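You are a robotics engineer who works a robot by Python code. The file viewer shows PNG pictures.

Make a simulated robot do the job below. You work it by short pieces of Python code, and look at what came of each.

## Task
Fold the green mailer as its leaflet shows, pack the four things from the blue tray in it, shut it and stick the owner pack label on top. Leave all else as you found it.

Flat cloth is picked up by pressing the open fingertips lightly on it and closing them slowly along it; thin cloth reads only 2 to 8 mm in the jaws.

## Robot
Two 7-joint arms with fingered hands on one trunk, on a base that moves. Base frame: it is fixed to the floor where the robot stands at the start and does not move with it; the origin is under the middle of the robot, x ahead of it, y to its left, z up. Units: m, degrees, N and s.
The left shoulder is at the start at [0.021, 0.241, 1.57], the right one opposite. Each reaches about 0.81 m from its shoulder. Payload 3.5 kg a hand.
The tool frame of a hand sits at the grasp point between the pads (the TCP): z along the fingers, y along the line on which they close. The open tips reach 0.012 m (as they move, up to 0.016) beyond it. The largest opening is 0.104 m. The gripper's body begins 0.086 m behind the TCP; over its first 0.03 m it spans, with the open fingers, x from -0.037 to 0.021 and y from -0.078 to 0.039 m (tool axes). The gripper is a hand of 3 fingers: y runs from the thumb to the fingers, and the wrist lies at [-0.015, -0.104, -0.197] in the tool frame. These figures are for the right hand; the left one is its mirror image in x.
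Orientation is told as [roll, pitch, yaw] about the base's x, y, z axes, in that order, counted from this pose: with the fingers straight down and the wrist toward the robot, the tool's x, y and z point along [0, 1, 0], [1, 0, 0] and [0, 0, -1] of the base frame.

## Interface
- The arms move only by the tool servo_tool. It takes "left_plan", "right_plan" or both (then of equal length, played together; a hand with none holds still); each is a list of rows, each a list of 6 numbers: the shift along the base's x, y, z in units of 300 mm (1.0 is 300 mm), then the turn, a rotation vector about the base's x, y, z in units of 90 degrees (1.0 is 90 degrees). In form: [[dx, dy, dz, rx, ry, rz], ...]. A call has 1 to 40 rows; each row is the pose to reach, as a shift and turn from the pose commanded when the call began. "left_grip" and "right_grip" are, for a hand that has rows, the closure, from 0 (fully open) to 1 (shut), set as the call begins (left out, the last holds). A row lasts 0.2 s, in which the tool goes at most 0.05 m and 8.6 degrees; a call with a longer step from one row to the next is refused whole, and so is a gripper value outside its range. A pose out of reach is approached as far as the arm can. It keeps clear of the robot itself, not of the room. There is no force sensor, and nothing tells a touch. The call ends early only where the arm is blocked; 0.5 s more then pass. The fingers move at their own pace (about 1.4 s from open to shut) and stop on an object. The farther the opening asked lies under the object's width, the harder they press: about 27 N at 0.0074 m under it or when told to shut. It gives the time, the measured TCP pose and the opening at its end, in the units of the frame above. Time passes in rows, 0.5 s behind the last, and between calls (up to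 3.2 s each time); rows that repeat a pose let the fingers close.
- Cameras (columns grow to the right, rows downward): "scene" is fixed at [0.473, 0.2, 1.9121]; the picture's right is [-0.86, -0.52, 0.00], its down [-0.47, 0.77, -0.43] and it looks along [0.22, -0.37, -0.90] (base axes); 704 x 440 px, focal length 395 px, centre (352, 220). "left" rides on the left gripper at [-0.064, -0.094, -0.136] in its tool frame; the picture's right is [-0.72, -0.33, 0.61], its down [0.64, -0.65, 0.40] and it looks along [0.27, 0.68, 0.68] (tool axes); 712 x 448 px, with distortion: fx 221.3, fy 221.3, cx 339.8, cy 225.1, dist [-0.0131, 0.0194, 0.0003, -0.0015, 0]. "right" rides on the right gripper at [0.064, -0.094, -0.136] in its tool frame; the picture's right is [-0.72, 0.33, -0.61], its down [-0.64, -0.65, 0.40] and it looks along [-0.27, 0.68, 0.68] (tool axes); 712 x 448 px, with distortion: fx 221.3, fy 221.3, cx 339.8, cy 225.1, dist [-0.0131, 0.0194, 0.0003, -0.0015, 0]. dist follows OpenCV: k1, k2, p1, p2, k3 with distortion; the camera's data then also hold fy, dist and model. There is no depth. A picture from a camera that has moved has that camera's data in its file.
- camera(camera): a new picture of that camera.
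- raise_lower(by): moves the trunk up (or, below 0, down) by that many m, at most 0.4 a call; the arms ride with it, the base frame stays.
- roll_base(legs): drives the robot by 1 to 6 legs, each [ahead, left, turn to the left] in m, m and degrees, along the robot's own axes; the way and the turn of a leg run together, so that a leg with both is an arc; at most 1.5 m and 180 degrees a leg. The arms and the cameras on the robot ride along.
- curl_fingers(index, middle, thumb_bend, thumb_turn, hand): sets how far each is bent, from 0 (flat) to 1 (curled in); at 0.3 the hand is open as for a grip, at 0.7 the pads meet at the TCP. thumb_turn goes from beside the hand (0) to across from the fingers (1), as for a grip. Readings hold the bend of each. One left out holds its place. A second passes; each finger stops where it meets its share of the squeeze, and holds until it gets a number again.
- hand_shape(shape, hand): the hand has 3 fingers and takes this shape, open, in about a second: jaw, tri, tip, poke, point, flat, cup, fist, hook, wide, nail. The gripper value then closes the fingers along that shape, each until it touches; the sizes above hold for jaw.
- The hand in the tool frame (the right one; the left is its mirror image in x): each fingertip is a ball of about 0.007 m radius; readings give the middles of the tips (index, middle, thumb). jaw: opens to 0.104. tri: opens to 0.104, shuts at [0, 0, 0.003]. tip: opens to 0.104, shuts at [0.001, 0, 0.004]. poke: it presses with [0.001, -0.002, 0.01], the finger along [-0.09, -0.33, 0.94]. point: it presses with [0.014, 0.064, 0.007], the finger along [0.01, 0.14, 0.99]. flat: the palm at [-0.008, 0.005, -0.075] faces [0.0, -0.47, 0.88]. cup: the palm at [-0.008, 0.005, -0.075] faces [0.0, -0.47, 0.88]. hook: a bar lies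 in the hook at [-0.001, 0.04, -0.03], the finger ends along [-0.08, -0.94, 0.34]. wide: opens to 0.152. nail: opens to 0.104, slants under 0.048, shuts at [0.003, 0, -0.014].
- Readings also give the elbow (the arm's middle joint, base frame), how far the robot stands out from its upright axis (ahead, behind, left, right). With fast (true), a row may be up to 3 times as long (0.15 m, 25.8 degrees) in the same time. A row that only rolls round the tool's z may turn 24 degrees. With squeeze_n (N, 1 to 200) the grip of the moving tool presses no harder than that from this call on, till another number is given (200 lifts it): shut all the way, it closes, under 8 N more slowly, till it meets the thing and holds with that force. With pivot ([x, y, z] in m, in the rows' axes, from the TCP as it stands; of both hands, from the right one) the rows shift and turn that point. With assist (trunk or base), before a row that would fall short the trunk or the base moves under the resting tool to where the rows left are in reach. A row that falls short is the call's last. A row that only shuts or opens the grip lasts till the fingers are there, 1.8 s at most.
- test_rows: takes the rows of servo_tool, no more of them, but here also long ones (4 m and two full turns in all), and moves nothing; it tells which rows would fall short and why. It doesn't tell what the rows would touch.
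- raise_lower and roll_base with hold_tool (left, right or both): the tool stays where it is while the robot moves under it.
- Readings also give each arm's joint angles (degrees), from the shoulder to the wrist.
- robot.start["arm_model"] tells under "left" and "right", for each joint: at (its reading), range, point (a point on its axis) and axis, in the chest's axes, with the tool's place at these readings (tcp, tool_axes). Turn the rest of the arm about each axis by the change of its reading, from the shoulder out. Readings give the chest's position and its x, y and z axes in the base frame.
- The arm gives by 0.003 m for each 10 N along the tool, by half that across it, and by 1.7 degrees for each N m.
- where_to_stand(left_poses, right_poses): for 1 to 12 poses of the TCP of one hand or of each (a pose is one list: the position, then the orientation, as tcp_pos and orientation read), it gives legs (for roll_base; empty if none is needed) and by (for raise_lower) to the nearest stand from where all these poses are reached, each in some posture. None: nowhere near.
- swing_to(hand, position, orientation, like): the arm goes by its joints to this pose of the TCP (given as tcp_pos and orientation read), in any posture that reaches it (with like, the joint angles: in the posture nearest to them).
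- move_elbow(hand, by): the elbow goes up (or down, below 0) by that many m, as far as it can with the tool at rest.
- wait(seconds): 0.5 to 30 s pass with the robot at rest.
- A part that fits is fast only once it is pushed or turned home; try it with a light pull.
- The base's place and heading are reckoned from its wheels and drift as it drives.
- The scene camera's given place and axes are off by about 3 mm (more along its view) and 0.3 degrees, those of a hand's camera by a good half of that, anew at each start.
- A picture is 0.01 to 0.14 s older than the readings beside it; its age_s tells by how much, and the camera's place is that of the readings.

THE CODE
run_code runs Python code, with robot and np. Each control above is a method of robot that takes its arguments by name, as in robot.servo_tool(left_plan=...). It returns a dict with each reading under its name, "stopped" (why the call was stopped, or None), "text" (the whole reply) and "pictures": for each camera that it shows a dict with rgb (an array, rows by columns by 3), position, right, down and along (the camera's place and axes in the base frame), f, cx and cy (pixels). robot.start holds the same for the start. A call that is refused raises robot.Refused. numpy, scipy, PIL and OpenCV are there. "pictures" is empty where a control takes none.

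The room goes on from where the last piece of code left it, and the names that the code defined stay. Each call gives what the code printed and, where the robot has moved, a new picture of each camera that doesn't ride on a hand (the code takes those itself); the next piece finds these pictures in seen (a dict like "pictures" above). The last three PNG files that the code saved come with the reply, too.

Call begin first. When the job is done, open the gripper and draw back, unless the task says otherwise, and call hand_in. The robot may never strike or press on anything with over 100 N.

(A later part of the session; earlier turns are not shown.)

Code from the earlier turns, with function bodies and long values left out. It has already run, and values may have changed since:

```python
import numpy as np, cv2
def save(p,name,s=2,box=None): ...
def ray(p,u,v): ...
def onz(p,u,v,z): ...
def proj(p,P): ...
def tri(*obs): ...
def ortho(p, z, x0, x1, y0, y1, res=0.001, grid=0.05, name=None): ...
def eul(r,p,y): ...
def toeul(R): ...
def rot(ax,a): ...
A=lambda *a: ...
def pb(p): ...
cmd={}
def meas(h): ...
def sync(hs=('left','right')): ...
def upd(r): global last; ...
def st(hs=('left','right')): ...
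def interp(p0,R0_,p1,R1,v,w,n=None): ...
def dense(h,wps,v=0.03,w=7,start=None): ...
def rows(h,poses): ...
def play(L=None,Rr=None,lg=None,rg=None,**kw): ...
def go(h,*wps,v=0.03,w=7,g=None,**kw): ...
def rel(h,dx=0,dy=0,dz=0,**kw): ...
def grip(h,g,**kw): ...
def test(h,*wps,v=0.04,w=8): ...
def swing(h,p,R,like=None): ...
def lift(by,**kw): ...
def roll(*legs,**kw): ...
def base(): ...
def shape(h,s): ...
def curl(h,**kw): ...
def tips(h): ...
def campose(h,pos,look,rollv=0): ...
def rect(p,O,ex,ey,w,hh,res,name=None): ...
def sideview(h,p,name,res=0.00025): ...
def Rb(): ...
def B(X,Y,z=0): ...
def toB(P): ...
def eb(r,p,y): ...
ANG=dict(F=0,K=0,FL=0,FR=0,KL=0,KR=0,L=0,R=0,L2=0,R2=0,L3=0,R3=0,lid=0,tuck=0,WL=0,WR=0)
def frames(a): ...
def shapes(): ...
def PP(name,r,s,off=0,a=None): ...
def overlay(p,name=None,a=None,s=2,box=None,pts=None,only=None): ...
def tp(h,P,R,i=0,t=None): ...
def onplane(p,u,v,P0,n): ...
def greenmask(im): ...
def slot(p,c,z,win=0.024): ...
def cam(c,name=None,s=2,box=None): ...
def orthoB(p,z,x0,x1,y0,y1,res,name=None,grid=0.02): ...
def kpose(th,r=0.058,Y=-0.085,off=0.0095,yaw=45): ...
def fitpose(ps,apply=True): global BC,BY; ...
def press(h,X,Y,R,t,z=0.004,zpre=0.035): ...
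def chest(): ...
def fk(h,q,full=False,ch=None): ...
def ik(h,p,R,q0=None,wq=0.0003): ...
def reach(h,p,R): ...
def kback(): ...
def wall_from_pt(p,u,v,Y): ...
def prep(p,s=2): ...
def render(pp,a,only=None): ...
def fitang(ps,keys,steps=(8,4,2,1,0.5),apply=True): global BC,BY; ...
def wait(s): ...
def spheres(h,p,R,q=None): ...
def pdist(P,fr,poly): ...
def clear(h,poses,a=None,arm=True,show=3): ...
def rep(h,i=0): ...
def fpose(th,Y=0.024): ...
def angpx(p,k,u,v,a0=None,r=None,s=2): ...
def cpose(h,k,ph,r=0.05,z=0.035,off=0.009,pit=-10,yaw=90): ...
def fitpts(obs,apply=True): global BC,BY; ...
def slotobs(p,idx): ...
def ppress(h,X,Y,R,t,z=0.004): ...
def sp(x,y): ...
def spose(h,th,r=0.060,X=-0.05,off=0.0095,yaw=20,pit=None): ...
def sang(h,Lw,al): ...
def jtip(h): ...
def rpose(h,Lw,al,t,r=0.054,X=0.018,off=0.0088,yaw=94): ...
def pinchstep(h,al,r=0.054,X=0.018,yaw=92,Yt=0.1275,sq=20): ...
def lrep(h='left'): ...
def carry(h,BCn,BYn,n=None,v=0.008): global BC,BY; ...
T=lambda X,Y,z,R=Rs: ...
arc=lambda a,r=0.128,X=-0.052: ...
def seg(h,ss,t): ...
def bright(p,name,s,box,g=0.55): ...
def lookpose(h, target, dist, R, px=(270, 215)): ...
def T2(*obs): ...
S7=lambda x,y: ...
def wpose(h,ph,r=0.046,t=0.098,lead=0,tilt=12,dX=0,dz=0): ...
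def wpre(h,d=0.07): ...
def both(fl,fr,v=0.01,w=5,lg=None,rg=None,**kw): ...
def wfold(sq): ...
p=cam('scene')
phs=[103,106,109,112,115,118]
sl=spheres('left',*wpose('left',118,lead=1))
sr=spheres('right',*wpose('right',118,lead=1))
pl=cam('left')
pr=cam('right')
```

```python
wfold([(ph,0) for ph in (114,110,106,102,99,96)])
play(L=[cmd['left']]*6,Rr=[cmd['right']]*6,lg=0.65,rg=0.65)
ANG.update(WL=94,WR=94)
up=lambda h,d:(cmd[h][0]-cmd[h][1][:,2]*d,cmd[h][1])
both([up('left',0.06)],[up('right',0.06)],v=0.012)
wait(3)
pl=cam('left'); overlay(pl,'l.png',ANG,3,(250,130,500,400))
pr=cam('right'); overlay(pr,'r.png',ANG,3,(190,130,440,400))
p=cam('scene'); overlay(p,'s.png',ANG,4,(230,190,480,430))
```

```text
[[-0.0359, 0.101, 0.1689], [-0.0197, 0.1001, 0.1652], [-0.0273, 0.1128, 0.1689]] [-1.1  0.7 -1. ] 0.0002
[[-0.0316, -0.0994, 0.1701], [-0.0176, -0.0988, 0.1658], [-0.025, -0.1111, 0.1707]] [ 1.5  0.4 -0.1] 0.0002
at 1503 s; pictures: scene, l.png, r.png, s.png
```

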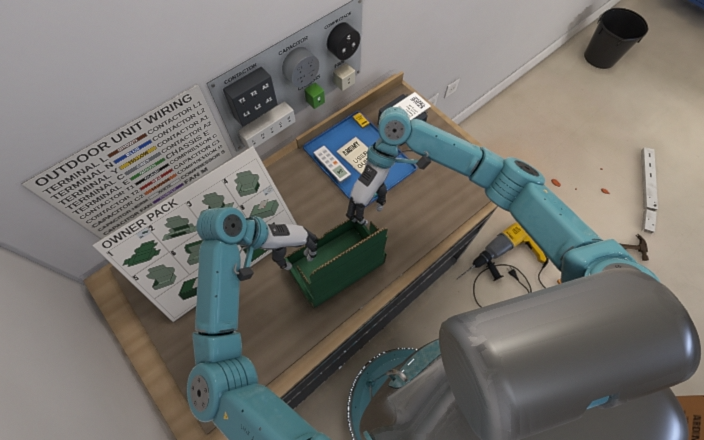

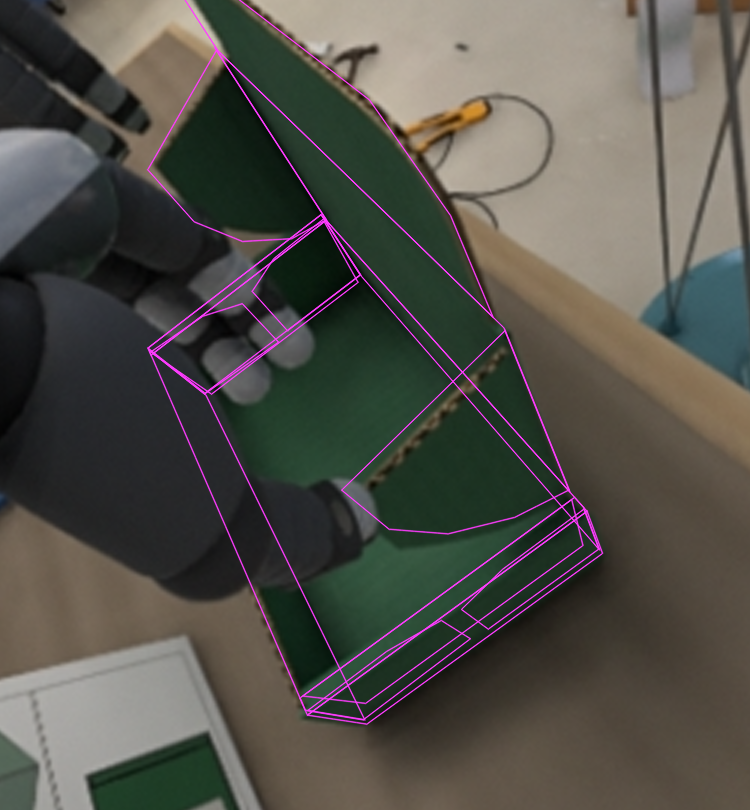

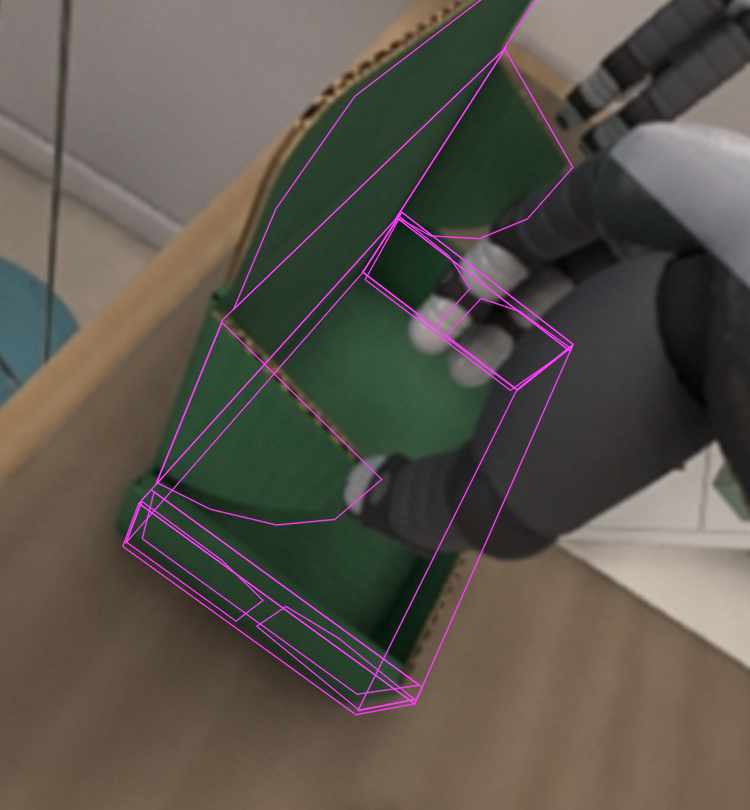

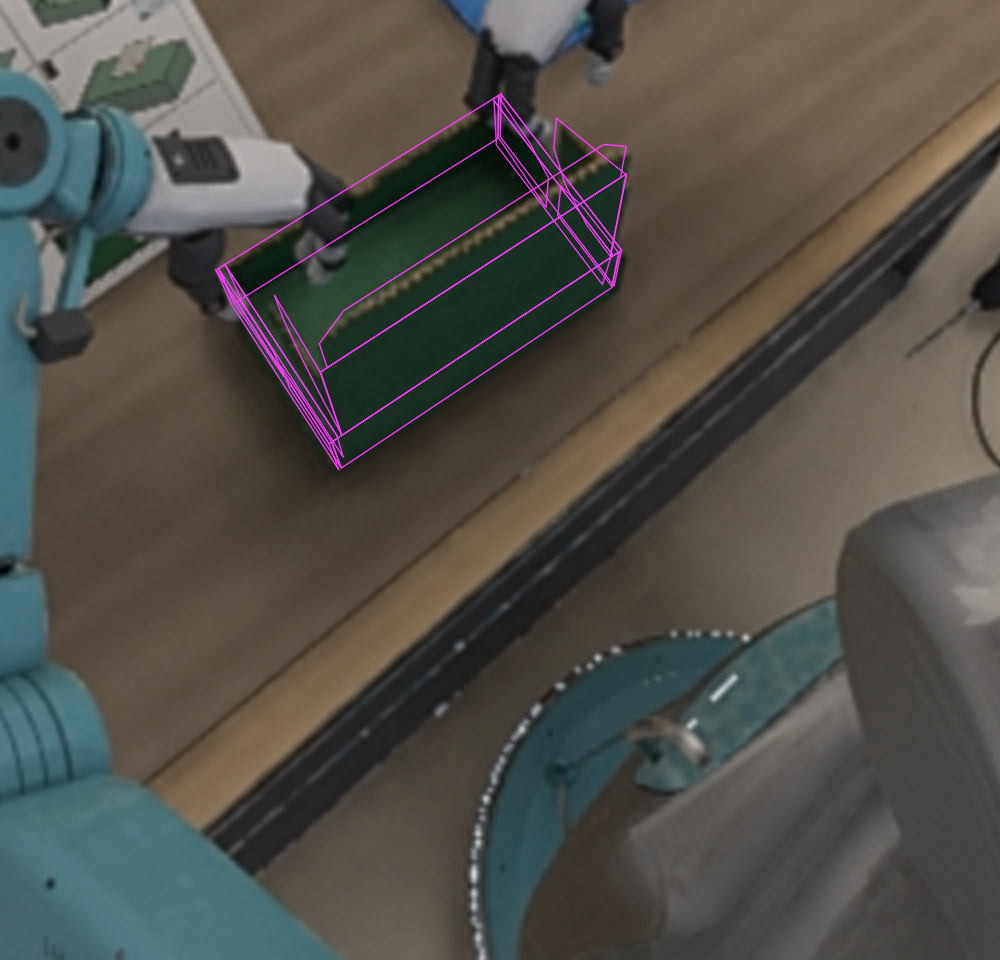

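```python
BY=-7.2; BC=A(0.6935,0.1215,0)
go('left',(A(0.70,0.36,1.10),eul(0,0,-80)),(A(0.62,0.44,1.05),eul(0,0,-50))); st('left')
Rg=eb(0,0,90)
a1=(B(0.036,-0.16,0.23),Rg); a2=(B(0.036,-0.114,0.115),Rg); a3=(B(0.036,-0.114,0.042),Rg)
clear('right',dense('right',[a1,a2,a3],0.02,7),show=4)
go('right',a1,a2,g=0.62); st('right')
pr=cam('right'); overlay(pr,'r.png',ANG,2)
p=cam('scene'); overlay(p,'s.png',ANG,4,(230,190,480,430))
```

```text
STOPPED: stopped in row 9 (left hand): the arm was blocked; the commanded pose is now the measured one
['stopped in row 9 (left hand): the arm was blocked; the commanded pose is now the measured one']
left pos [0.6657 0.3909 1.0796] rpy [  0.2  -0.3 -67.2] err mm [0. 0. 0.] deg 0.0 w 0.0369 J [27.7, 65.2, -19.1, 118.0, 87.9, -72.4, -24.3] elb [0.42 0.66 1.2 ]
right reach 0.543 [(('knuck', 'WR'), 0.025, 11), (('palm2', 'WR'), 0.027, 12), (('knuck', 'R3'), 0.036, 14), (('knuck', 'R2'), 0.036, 14)] [ 52.  17. -55.  54.  82. -67. -73.]
right pos [0.7155 0.0022 0.9467] rpy [ 0.1 -0.2 83.2] err mm [ 0.5 -1.7  0.7] deg 0.5 w 0.0399 J [54.4, 22.0, -52.4, 67.6, 82.1, -74.2, -62.8] elb [ 0.45 -0.2   1.15]
at 1507 s; pictures: scene, r.png, s.png
```

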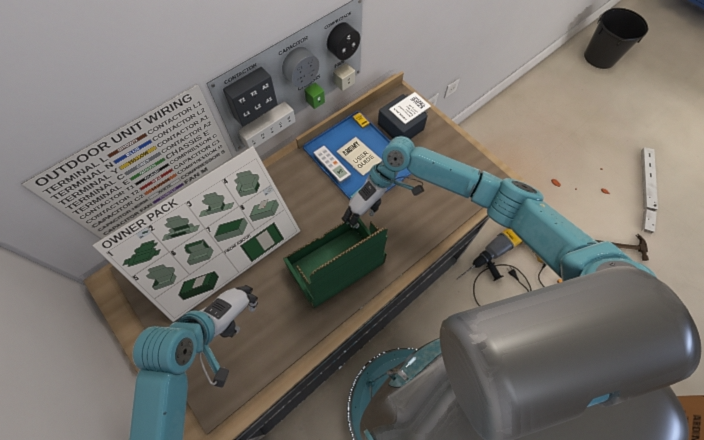

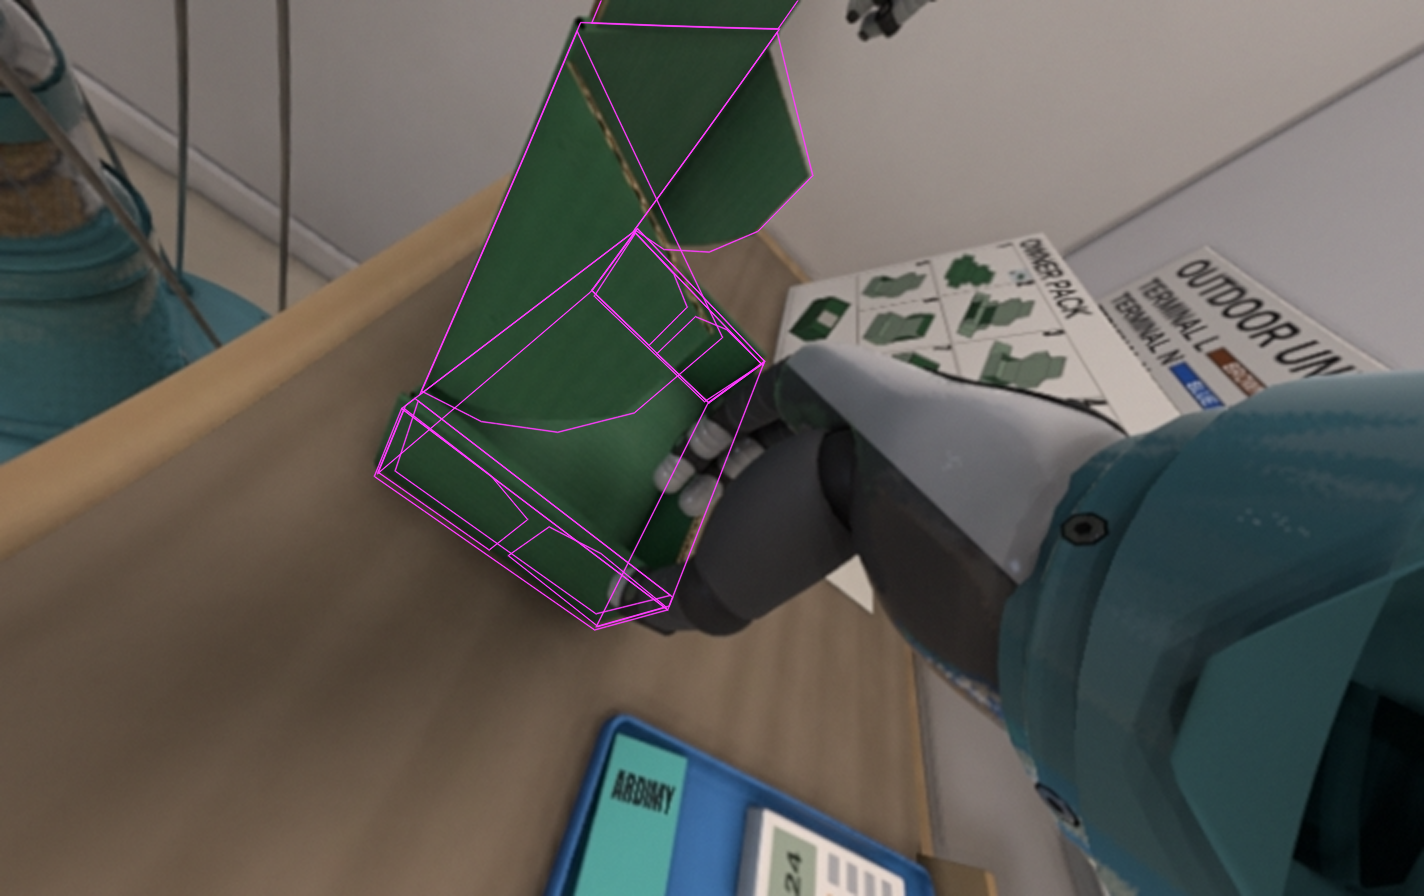

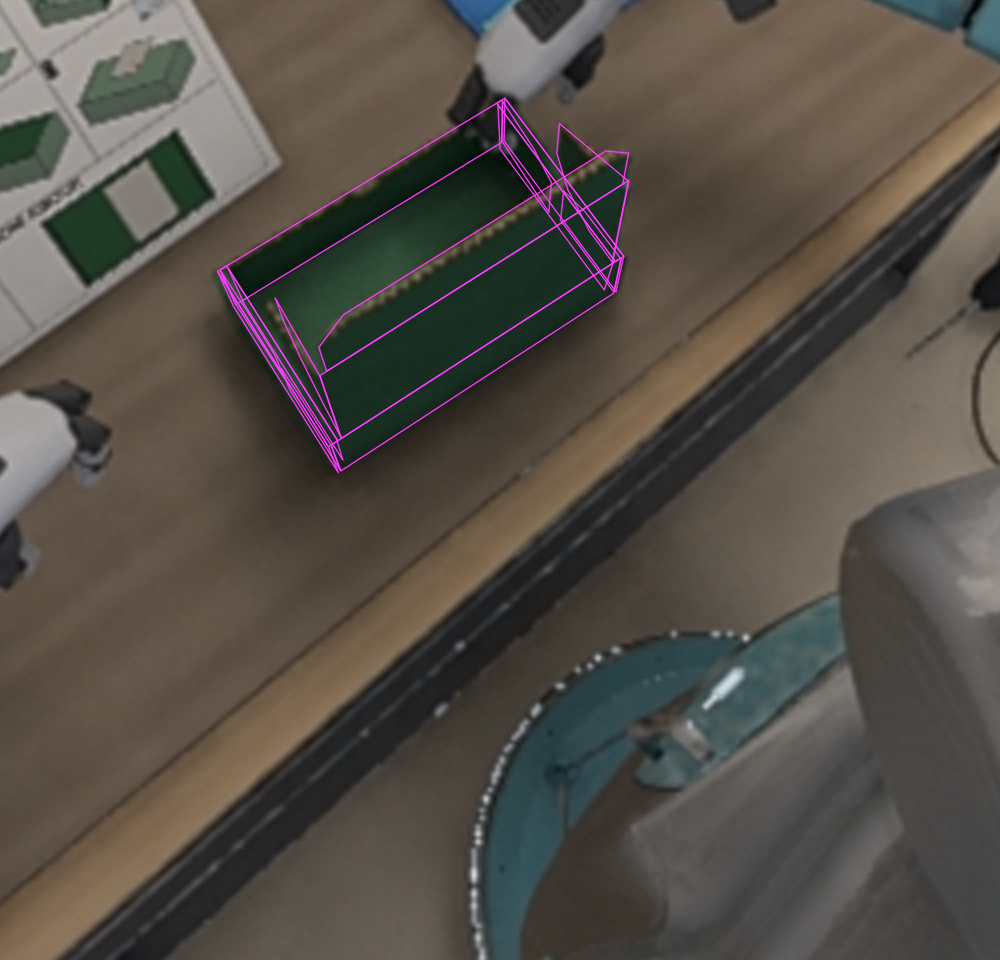

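```python
r=robot.move_elbow(hand='left',by=-0.10); upd(r); sync(['left']); st('left')
go('right',(cmd['right'][0]+A(-0.0,-0.05,0.06),cmd['right'][1]))
go('left',(A(0.66,0.39,1.08),eul(0,0,-60))); st('left')
p=cam('scene','s.png',2)
```

```text
left pos [0.6653 0.392  1.0797] rpy [  0.2  -0.4 -67.3] err mm [0. 0. 0.] deg 0.0 w 0.0369 J [21.8, 40.3, 3.3, 118.1, 73.9, -98.8, -28.6] elb [0.43 0.58 1.11]
left pos [0.6588 0.3904 1.0791] rpy [  0.    0.1 -60. ] err mm [-1.2  0.4 -0.9] deg 0.1 w 0.0369 J [19.5, 40.3, 4.0, 122.7, 69.8, -97.8, -20.4] elb [0.42 0.58 1.1 ]
at 1510 s; pictures: scene, s.png
```

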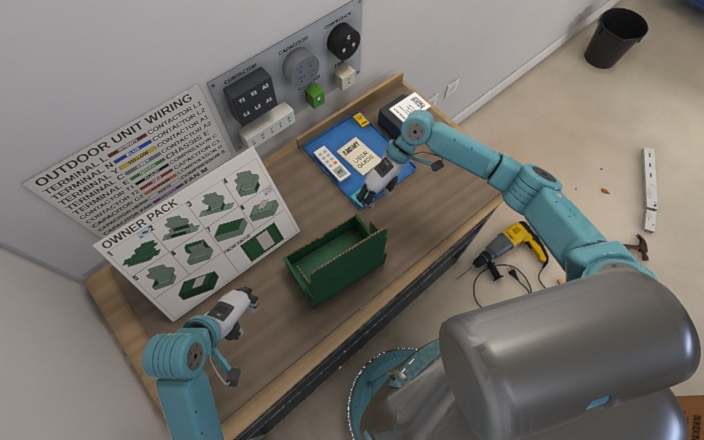

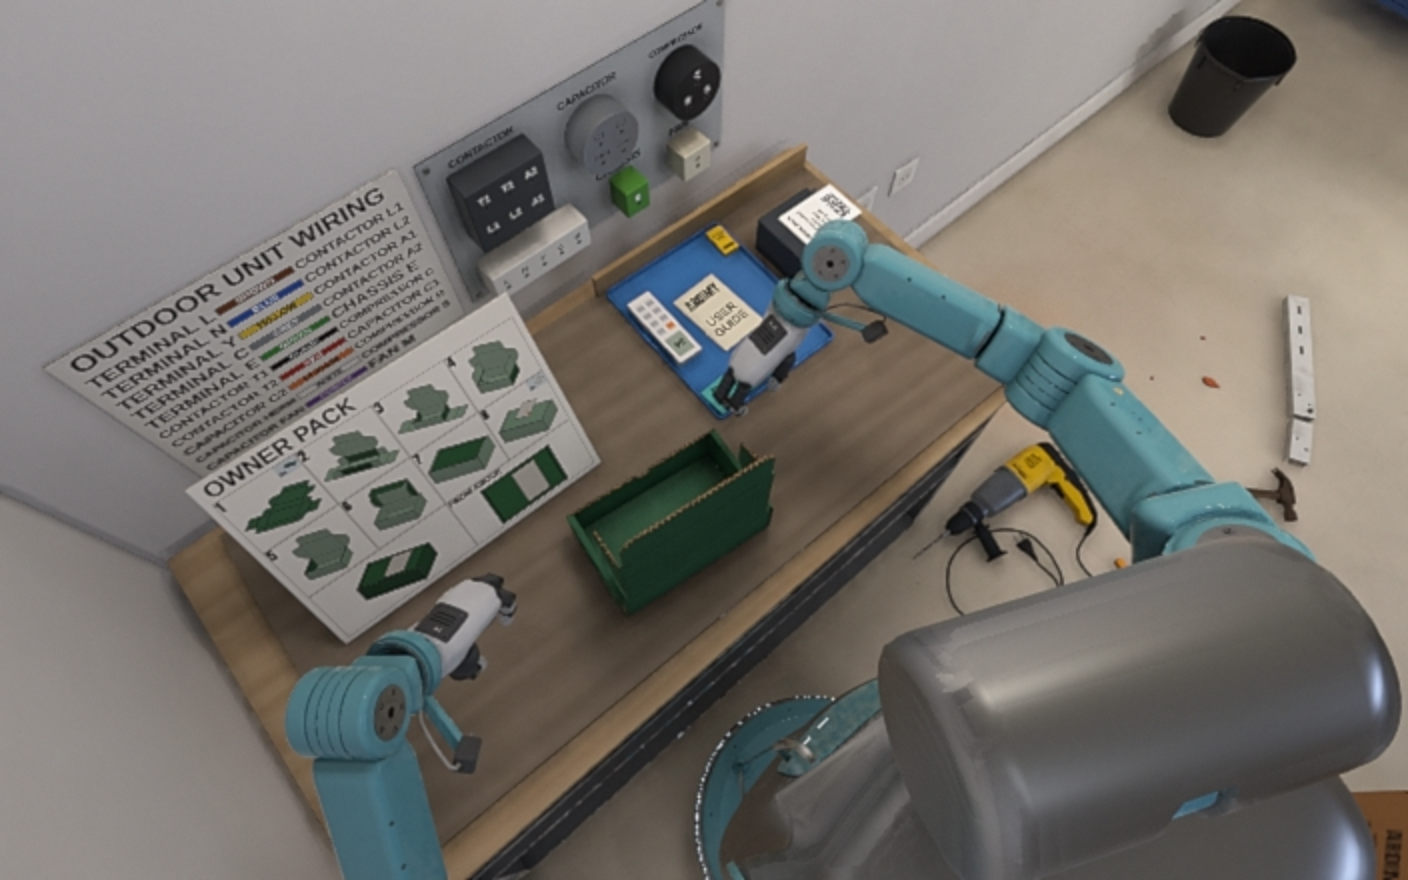

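```python
roll([-0.03,-0.10,0],hold_tool='both'); lift(-0.05,hold_tool='both'); base(); st('left'); st('right')
print(reach('right',*a3))
sv=cmd['right']; cmd['right']=a3; ps=carry('right',(0.683,0.12),-92); cmd['right']=sv
print(len(ps),ps[-1][0],reach('right',*ps[-1]))
test('right',a2,a3,ps[len(ps)//4],ps[len(ps)//2],ps[3*len(ps)//4],ps[-1])
```

```text
robot (bench) [0.182 0.079] -8.5 chest [0.215 0.073 1.27 ] [[0.893, -0.4426, -0.0819], [0.4441, 0.896, 0.0], [0.0734, -0.0363, 0.9966]] [-0.361, 0.393]
left pos [0.6605 0.3875 1.0789] rpy [  0.1   0.1 -60.2] err mm [0. 0. 0.] deg 0.0 w 0.0369 J [28.2, 49.0, 11.2, 106.1, 80.0, -102.8, -32.6] elb [0.4  0.52 1.1 ]
right pos [ 0.7127 -0.0506  1.0056] rpy [-0.1 -0.1 82.9] err mm [0. 0. 0.] deg 0.0 w 0.0399 J [68.5, 14.6, -51.9, 64.3, 82.8, -81.5, -53.7] elb [ 0.46 -0.26  1.16]
0.559
57 [0.56781306 0.08800047 0.873     ] 0.412
at 1514 s; pictures: scene
```

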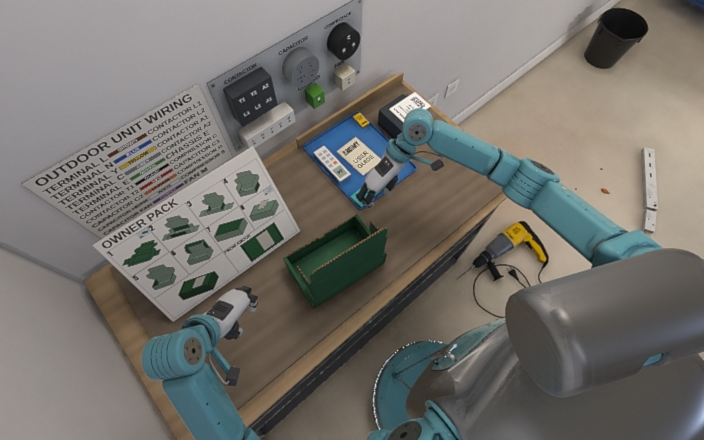

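```python
roll([0,0,20],hold_tool='both'); base(); st('left'); st('right')
print(reach('right',*a3),reach('right',*ps[-1]))
print(test('right',a2,a3,ps[len(ps)//4],ps[len(ps)//2],ps[3*len(ps)//4],ps[-1]))
go('right',a2,g=0.62); st('right')
pr=cam('right'); overlay(pr,'r.png',ANG,2)
```

```text
robot (bench) [0.185 0.077] 11.7 chest [0.215 0.084 1.271] [[0.991, -0.1056, -0.0819], [0.1059, 0.9944, -0.0001], [0.0814, -0.0085, 0.9966]] [-0.364, 0.39]
left pos [0.6608 0.3916 1.0797] rpy [  0.    0.4 -59.9] err mm [0. 0. 0.] deg 0.0 w 0.0369 J [57.4, 27.7, -19.9, 85.0, 71.1, -101.3, -40.2] elb [0.39 0.5  1.13]
right pos [ 0.7147 -0.0467  1.0039] rpy [-0.2 -0.2 82.9] err mm [0. 0. 0.] deg 0.0 w 0.0399 J [52.0, 46.6, -39.5, 93.7, 85.9, -77.7, -40.2] elb [ 0.5  -0.31  1.14]
0.48 0.35
every row is in reach
right fingertips at the last pose, as now bent (base frame): [[0.595, -0.093, 0.869], [0.588, -0.109, 0.869], [0.541, -0.08, 0.87]]
right pos [0.7139 0.0064 0.9462] rpy [-0.  -0.1 83.1] err mm [-1.   2.5  0.2] deg 0.3 w 0.0399 J [49.5, 38.4, -44.3, 89.1, 78.4, -71.6, -39.7] elb [ 0.5  -0.27  1.1 ]
at 1519 s; pictures: scene, r.png
```

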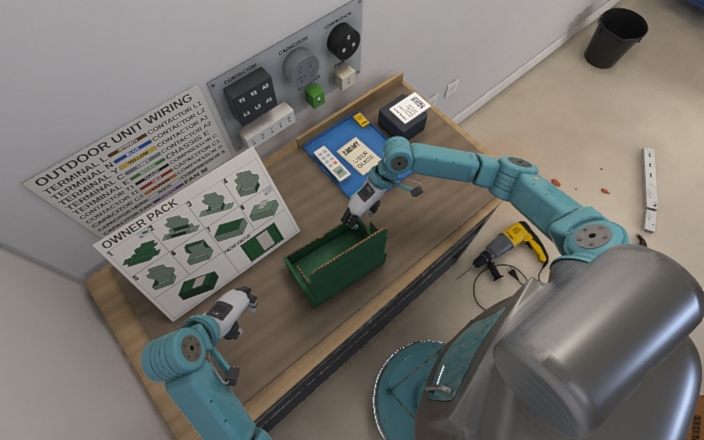

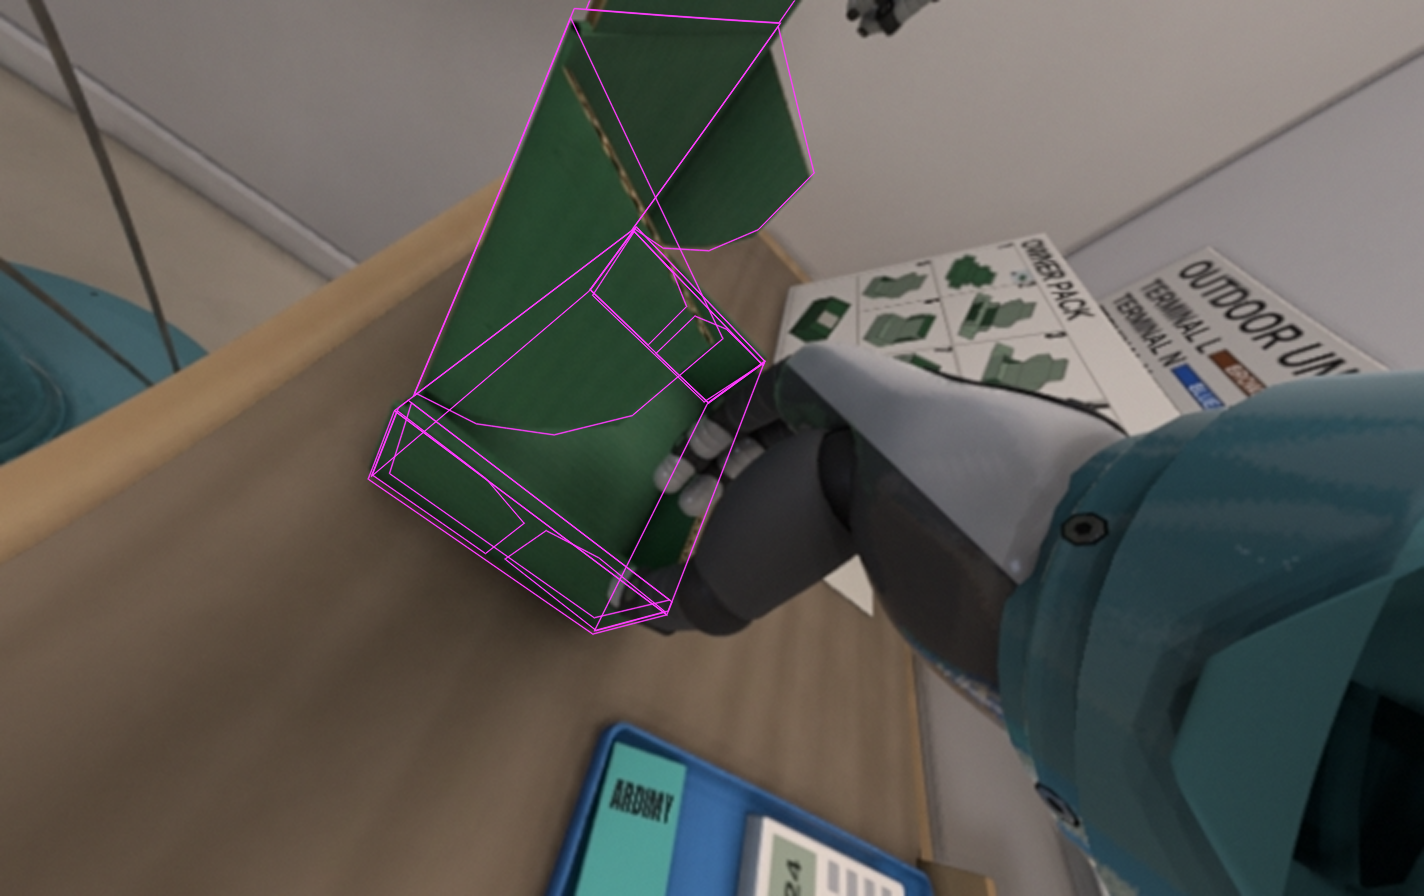

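```python
go('right',a3,v=0.012); grip('right',1.0,squeeze_n=20); wait(1.5); lrep('right')
ps=carry('right',(0.680,0.12),-48); play(Rr=ps); BC=A(0.680,0.12,0); BY=-48; lrep('right')
p=cam('scene'); overlay(p,'s.png',ANG,4,(230,190,480,430))
```

```text
[[0.0298, -0.1072, 0.0396], [0.0469, -0.1063, 0.0388], [0.0365, -0.1251, 0.0389]] [ 0.4 -0.2 -0.2] 0.0059
[[0.0294, -0.1065, 0.0397], [0.048, -0.1057, 0.0392], [0.0361, -0.1244, 0.039]] [ 0.   0.5 -0.1] 0.0053
at 1530 s; pictures: scene, s.png
```

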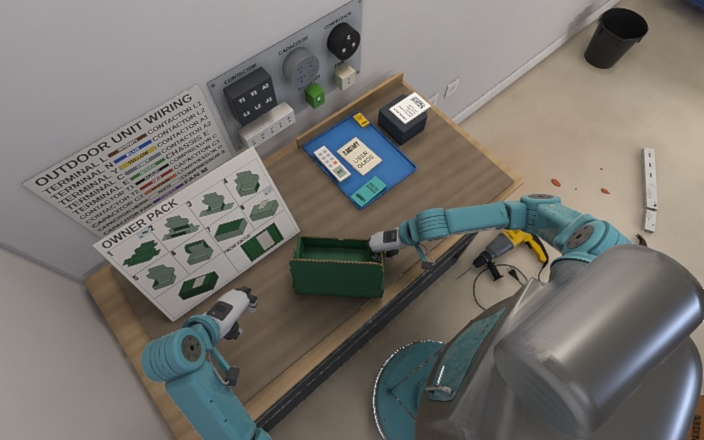

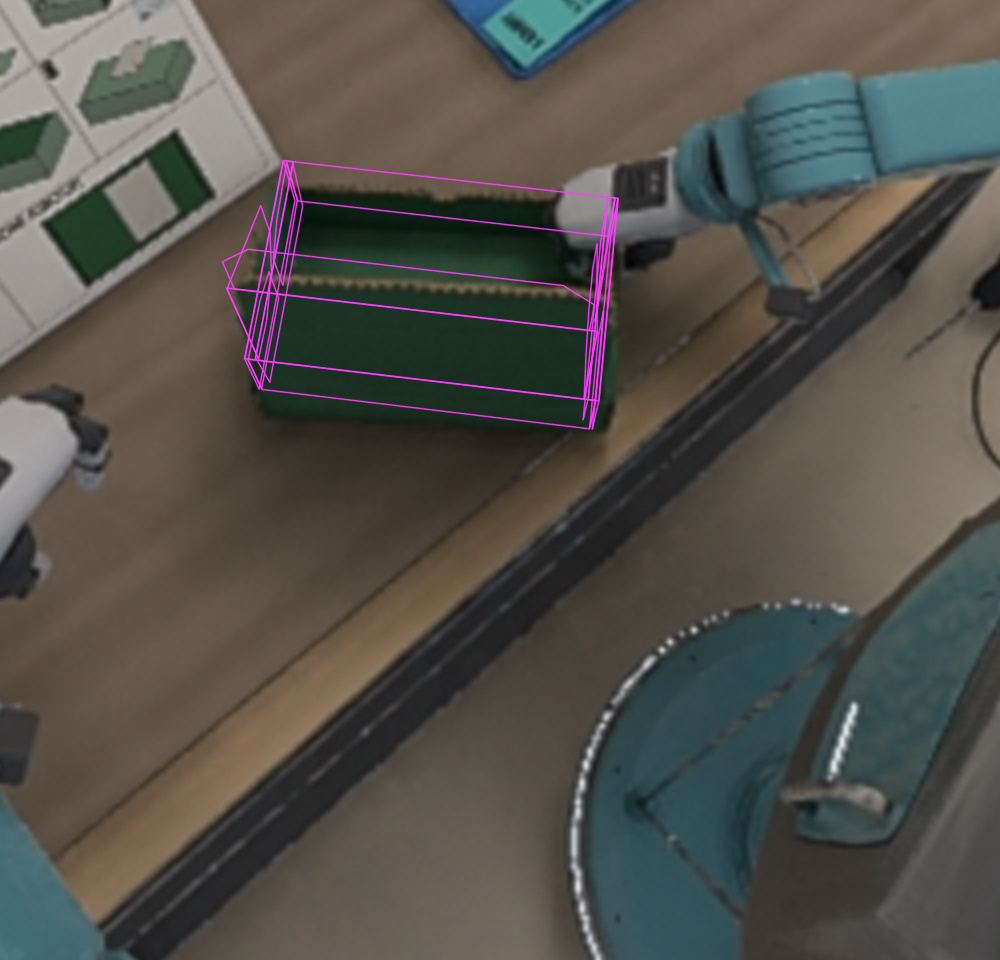

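```python
ps=carry('right',(0.686,0.105),-94); play(Rr=ps); BC=A(0.686,0.105,0); BY=-94; lrep('right'); st('right')
p0,R0=cmd['right']; go('right',(p0,rot('z',4)@R0),w=2)
grip('right',0.6); wait(1)
go('right',(cmd['right'][0]+A(0,-0.005,0.075),cmd['right'][1]),v=0.012); st('right')
BY=-90; BC=A(0.687,0.113,0)
p=cam('scene'); overlay(p,'s.png',ANG,4,(230,190,480,430))
pr=cam('right'); overlay(pr,'r.png',ANG,2)
pl=cam('left'); overlay(pl,'l.png',ANG,2)
```

```text
[[0.0312, -0.1078, 0.0387], [0.0461, -0.1069, 0.0394], [0.036, -0.1256, 0.0391]] [-0.1 -0.7  0. ] 0.0053
right pos [0.5691 0.0772 0.873 ] rpy [ 0.   0.2 -3.8] err mm [-0.7  0.1  0. ] deg 0.3 w 0.0053 J [13.3, 10.5, -48.5, 118.7, -19.9, -99.5, 59.1] elb [ 0.35 -0.17  0.97]
right pos [0.5699 0.0729 0.95  ] rpy [ 0.2  0.2 -0. ] err mm [0.1 0.9 2. ] deg 0.3 w 0.0399 J [19.1, 8.3, -45.6, 129.3, -15.9, -112.4, 49.7] elb [ 0.38 -0.15  0.98]
at 1542 s; pictures: scene, s.png, r.png, l.png
```

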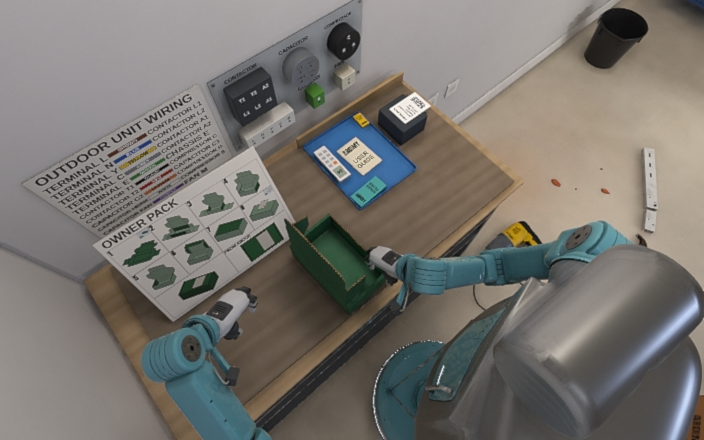

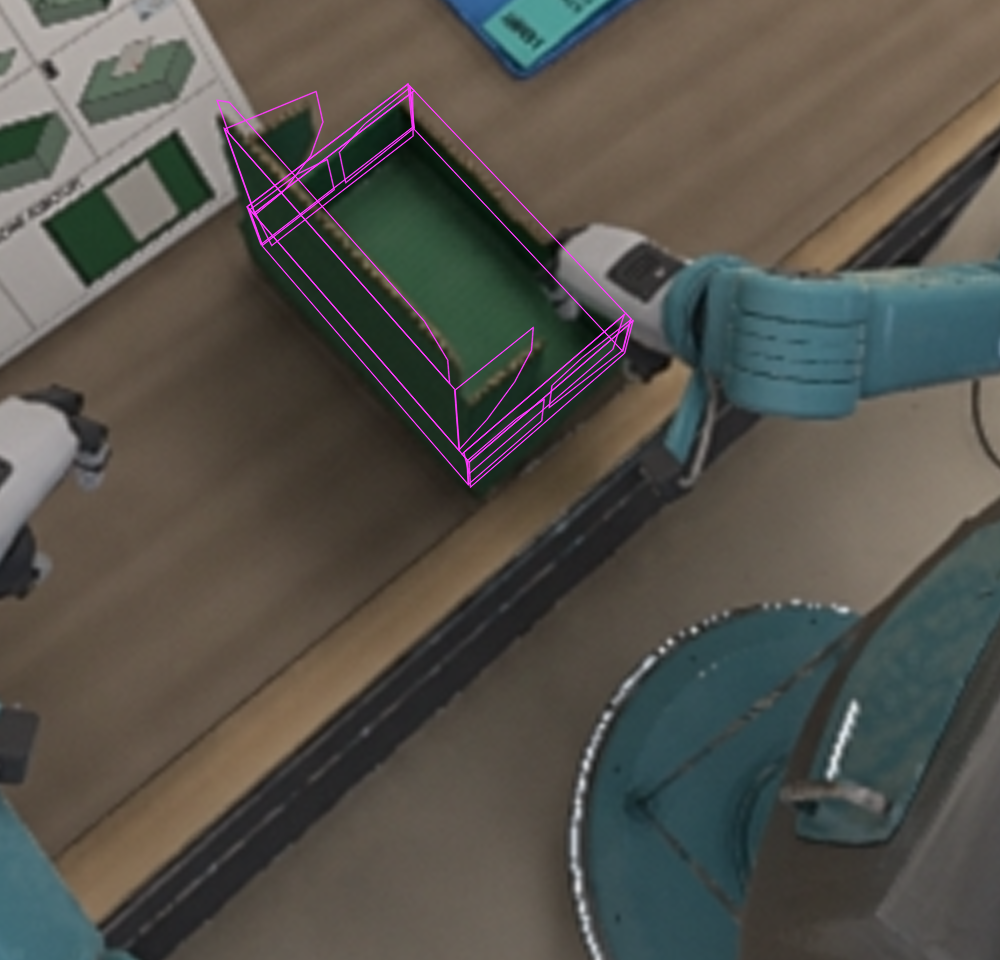

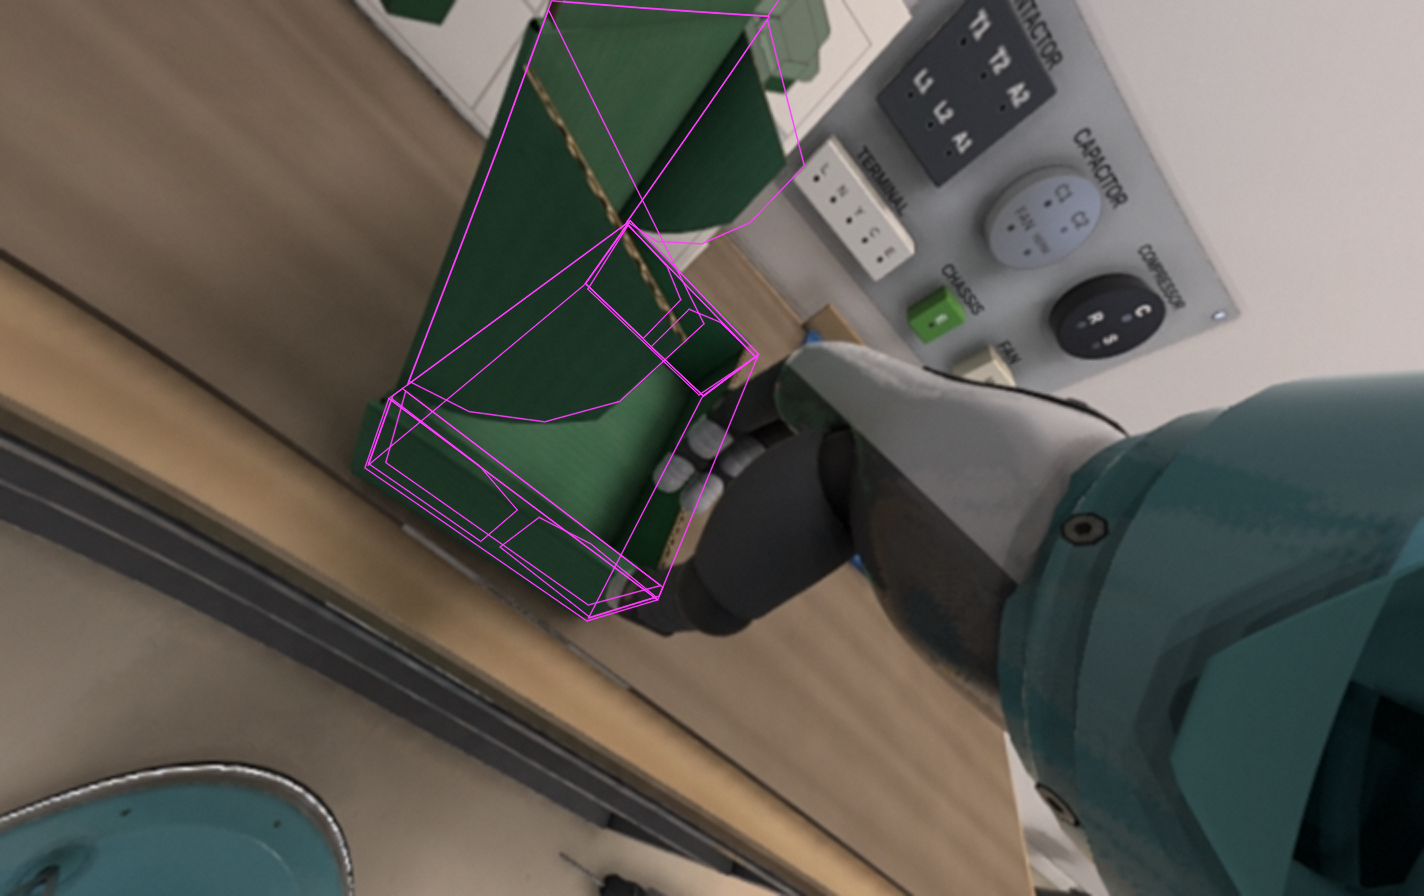

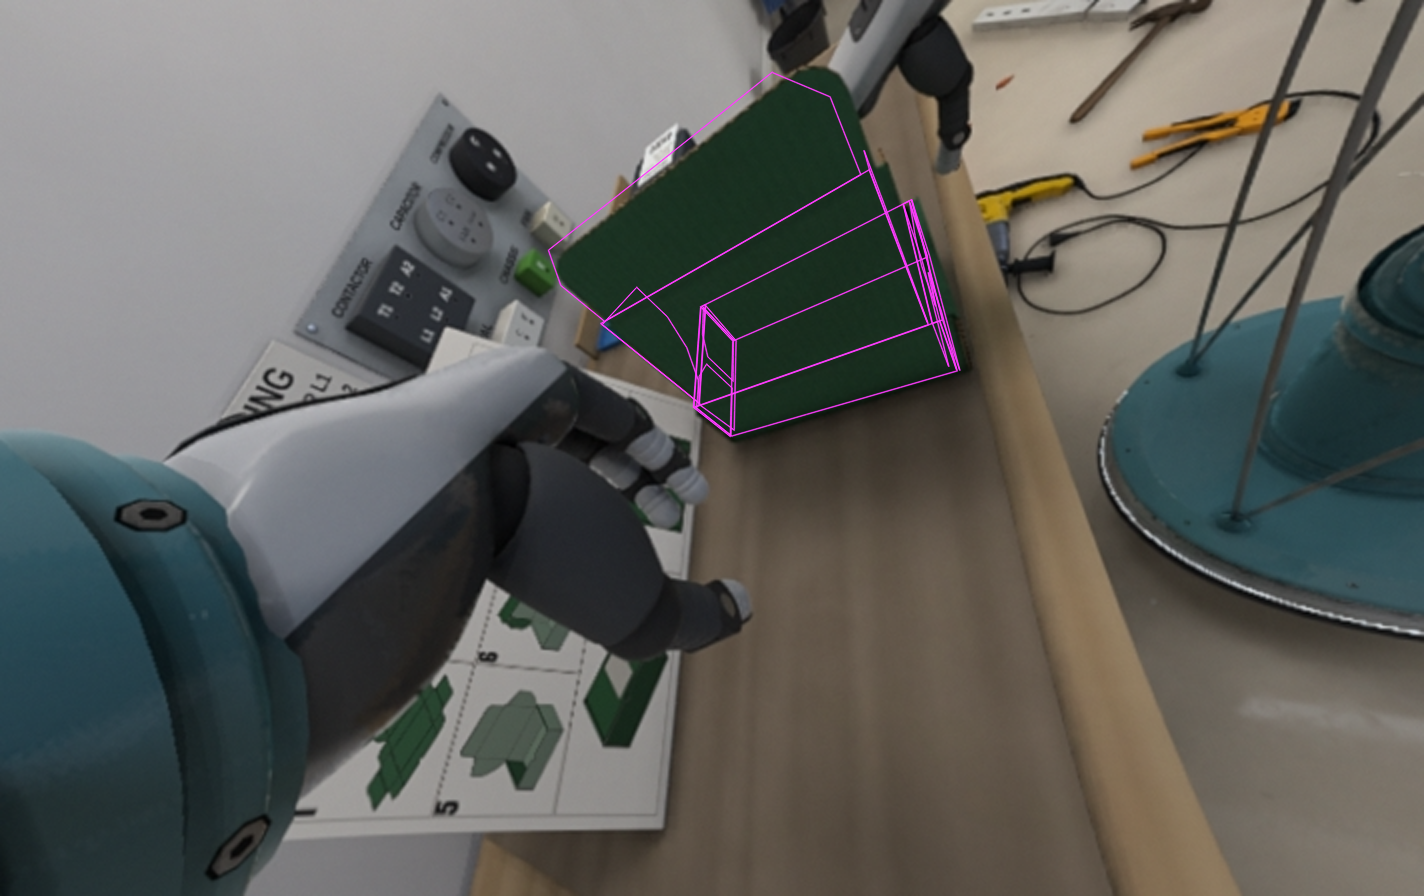

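```python
fitpts([(p,*sp(405,98),(0.073,0.1185,0.075)),(p,*sp(240,225),(-0.073,0.1185,0.075)),(p,*sp(482,497),(-0.073,-0.1185,0.001)),(pr,352,465,(-0.073,-0.1185,0.001)),(pl,733,441,(-0.073,0.1185,0.001)),(pl,972,371,(-0.073,-0.1185,0.001))])
def tpose(ph,r=0.046,Y=-0.015,lead=0,lid=0):
    return (PP('tuck',r,Y,0,dict(tuck=ph,lid=lid)),eb(0,-(ph+lid+lead),180))
q=np.array([60,30,-50,90,85,-90,-50.])
for ph in (0,20,45,70,90):
    P=tpose(ph); q,e=ik('right',*P,q); print(ph,P[0].round(3),P[1][:,2].round(2),reach('right',*P),q.round(0),round(e,4),fk('right',q,True)[2][3].round(2))
phs=list(range(0,91,10)); clear('right',[tpose(ph) for ph in phs],a=[dict(tuck=ph) for ph in phs],show=5,arm=False)
TJ=(0.0025,0.007,0.004)
Rb_=eb(0,-55,0); Pb=tp('left',B(-0.0735-0.0085,-0.01,0.058),Rb_,t=TJ)
q,e=ik('left',*Pb,None); print(Pb[0].round(3),reach('left',*Pb),q.round(0),e,fk('left',q,True)[2][3].round(2))
clear('left',[Pb],show=4)
```

```text
pose [0.6809 0.1184] -88.66 res [[-5.5, 1.8], [-2.5, 2.9], [-2.0, -5.3], [6.8, 1.1], [2.5, -1.5], [0.6, 1.0]]
0 [0.664 0.19  1.094] [ 0.  0. -1.] 0.463 [ 71.  13. -50.  86.  74. -85. -20.] 0.0001 [ 0.57 -0.14  1.16]
20 [0.665 0.174 1.091] [-0.01  0.34 -0.94] 0.431 [ 56.  21. -39.  96.  80. -72. -29.] 0.0001 [ 0.54 -0.19  1.11]
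45 [0.665 0.157 1.08 ] [-0.02  0.71 -0.71] 0.43 [ 37.  20. -22.  96.  95. -63. -53.] 0.0002 [ 0.47 -0.2   1.04]
70 [0.665 0.147 1.063] [-0.02  0.94 -0.34] 0.472 [ 26.   8.  -8.  83. 114. -70. -82.] 0.0002 [ 0.42 -0.16  1.  ]
90 [0.665 0.144 1.047] [-0.02  1.   -0.  ] 0.525 [  27.   -1.   -0.   63.  127.  -85. -101.] 0.0002 [ 0.42 -0.11  1.  ]
right reach 0.525 [(('cam', 'F'), 0.042, 9), (('knuck', 'tuck'), 0.044, 4), (('cam', 'R2'), 0.048, 9), (('cam', 'R3'), 0.049, 9), (('cam', 'R'), 0.052, 9)] 
[0.666 0.207 0.886] 0.615 [  52.    1.   -4.   15.   90.  -96. -118.] 0.12849103033465673 [0.42 0.38 1.09]
  ik fail 0 0.128 [  52.    1.   -4.   15.   90.  -96. -118.]
left reach 0.615 [(('wrist', 'mat'), 0.03, 0), (('cam', 'mat'), 0.035, 0), (('cuff', 'mat'), 0.048, 0), (('knuck', 'lid'), 0.057, 0)] [  52.    1.   -4.   15.   90.  -96. -118.]
at 1542 s; pictures: none, as the robot has not moved
```

```python
Rb_=eb(0,-45,35); Pb=tp('left',B(-0.0735-0.013,-0.01,0.058),Rb_,t=TJ); Pb0=tp('left',B(-0.13,-0.03,0.10),Rb_,t=TJ)
q=None
for P in dense('left',[Pb0,Pb],0.04,10):
    q,e=ik('left',*P,q); print(q.round(0),round(e,3),fk('left',q,True)[2][3].round(2),end=' | ')
print(); clear('left',dense('left',[Pb0,Pb],0.03,7),show=4)
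w0=(A(0.58,-0.02,1.02),eul(0,0,30)); w1=(A(0.64,0.03,1.17),eul(0,0,80)); w2=(tpose(0)[0]+A(0,0,0.06),tpose(0)[1])
clear('right',dense('right',[w0,w1,w2],0.03,7),show=4)
go('right',w0,w1,w2,g=0.6); st('right')
go('left',Pb0,g=1.0,squeeze_n=10); st('left')
p=cam('scene'); overlay(p,'s.png',ANG,4,(230,190,480,430))
pr=cam('right'); overlay(pr,'r.png',ANG,2)
pl=cam('left'); overlay(pl,'l.png',ANG,2)
```

```text
[ 49.  27. -16.  90.  72. -94. -41.] 0.0 [0.36 0.49 1.09] | [ 40.  25. -12.  94.  73. -87. -43.] 0.0 [0.34 0.48 1.06] | [ 32.  23.  -9.  97.  74. -80. -47.] 0.0 [0.31 0.46 1.03] | [ 25.  19.  -7.  97.  76. -73. -54.] 0.0 [0.29 0.44 1.01] | [ 19.  14.  -5.  95.  80. -68. -64.] 0.0 [0.27 0.42 0.99] | [ 14.   9.  -3.  90.  86. -65. -76.] 0.0 [0.25 0.39 0.98] | [ 15.   6.  -5.  85.  85. -63. -80.] 0.0 [0.26 0.37 0.98] | [ 17.   3.  -6.  79.  85. -61. -85.] 0.0 [0.27 0.36 0.98] | 
left reach 0.486 [(('knuck', 'lid'), 0.039, 9), (('palm2', 'lid'), 0.061, 9), (('knuck', 'K'), 0.061, 9), (('cam', 'mat'), 0.066, 9)] [ 17.   3.  -6.  79.  85. -61. -85.]
  ik fail 4 0.031 [  21.   25.  -17.  144.   29. -110.   23.]
right reach 0.47 [(('knuck', 'WR'), 0.056, 0), (('palm2', 'WR'), 0.064, 0), (('palm', 'WR'), 0.086, 0), (('knuck', 'tuck'), 0.103, 18)] [  70.    2.  -32.   84.   64. -102.  -22.]
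['right hand out of reach, approached as far as the arm can: row 5 (row 5: joint 4 at its end (1 is at the shoulder); short by 0.025 m and 6.0 degrees)']
right pos [ 0.5779 -0.0015  1.0046] rpy [-0.1  0.1 24.1] err mm [0. 0. 0.] deg 0.0 w 0.0399 J [20.1, 23.8, -25.4, 144.0, 18.0, -109.4, 29.9] elb [ 0.4  -0.23  1.  ]
left pos [0.6417 0.2508 0.9282] rpy [  0.1 -45.  -53.5] err mm [ 0.4 -1.6 -0.7] deg 0.2 w 0.0 J [14.2, 12.2, -6.3, 90.1, 89.3, -60.8, -76.0] elb [0.25 0.4  0.98]
at 1545 s; pictures: scene, s.png, r.png, l.png
```

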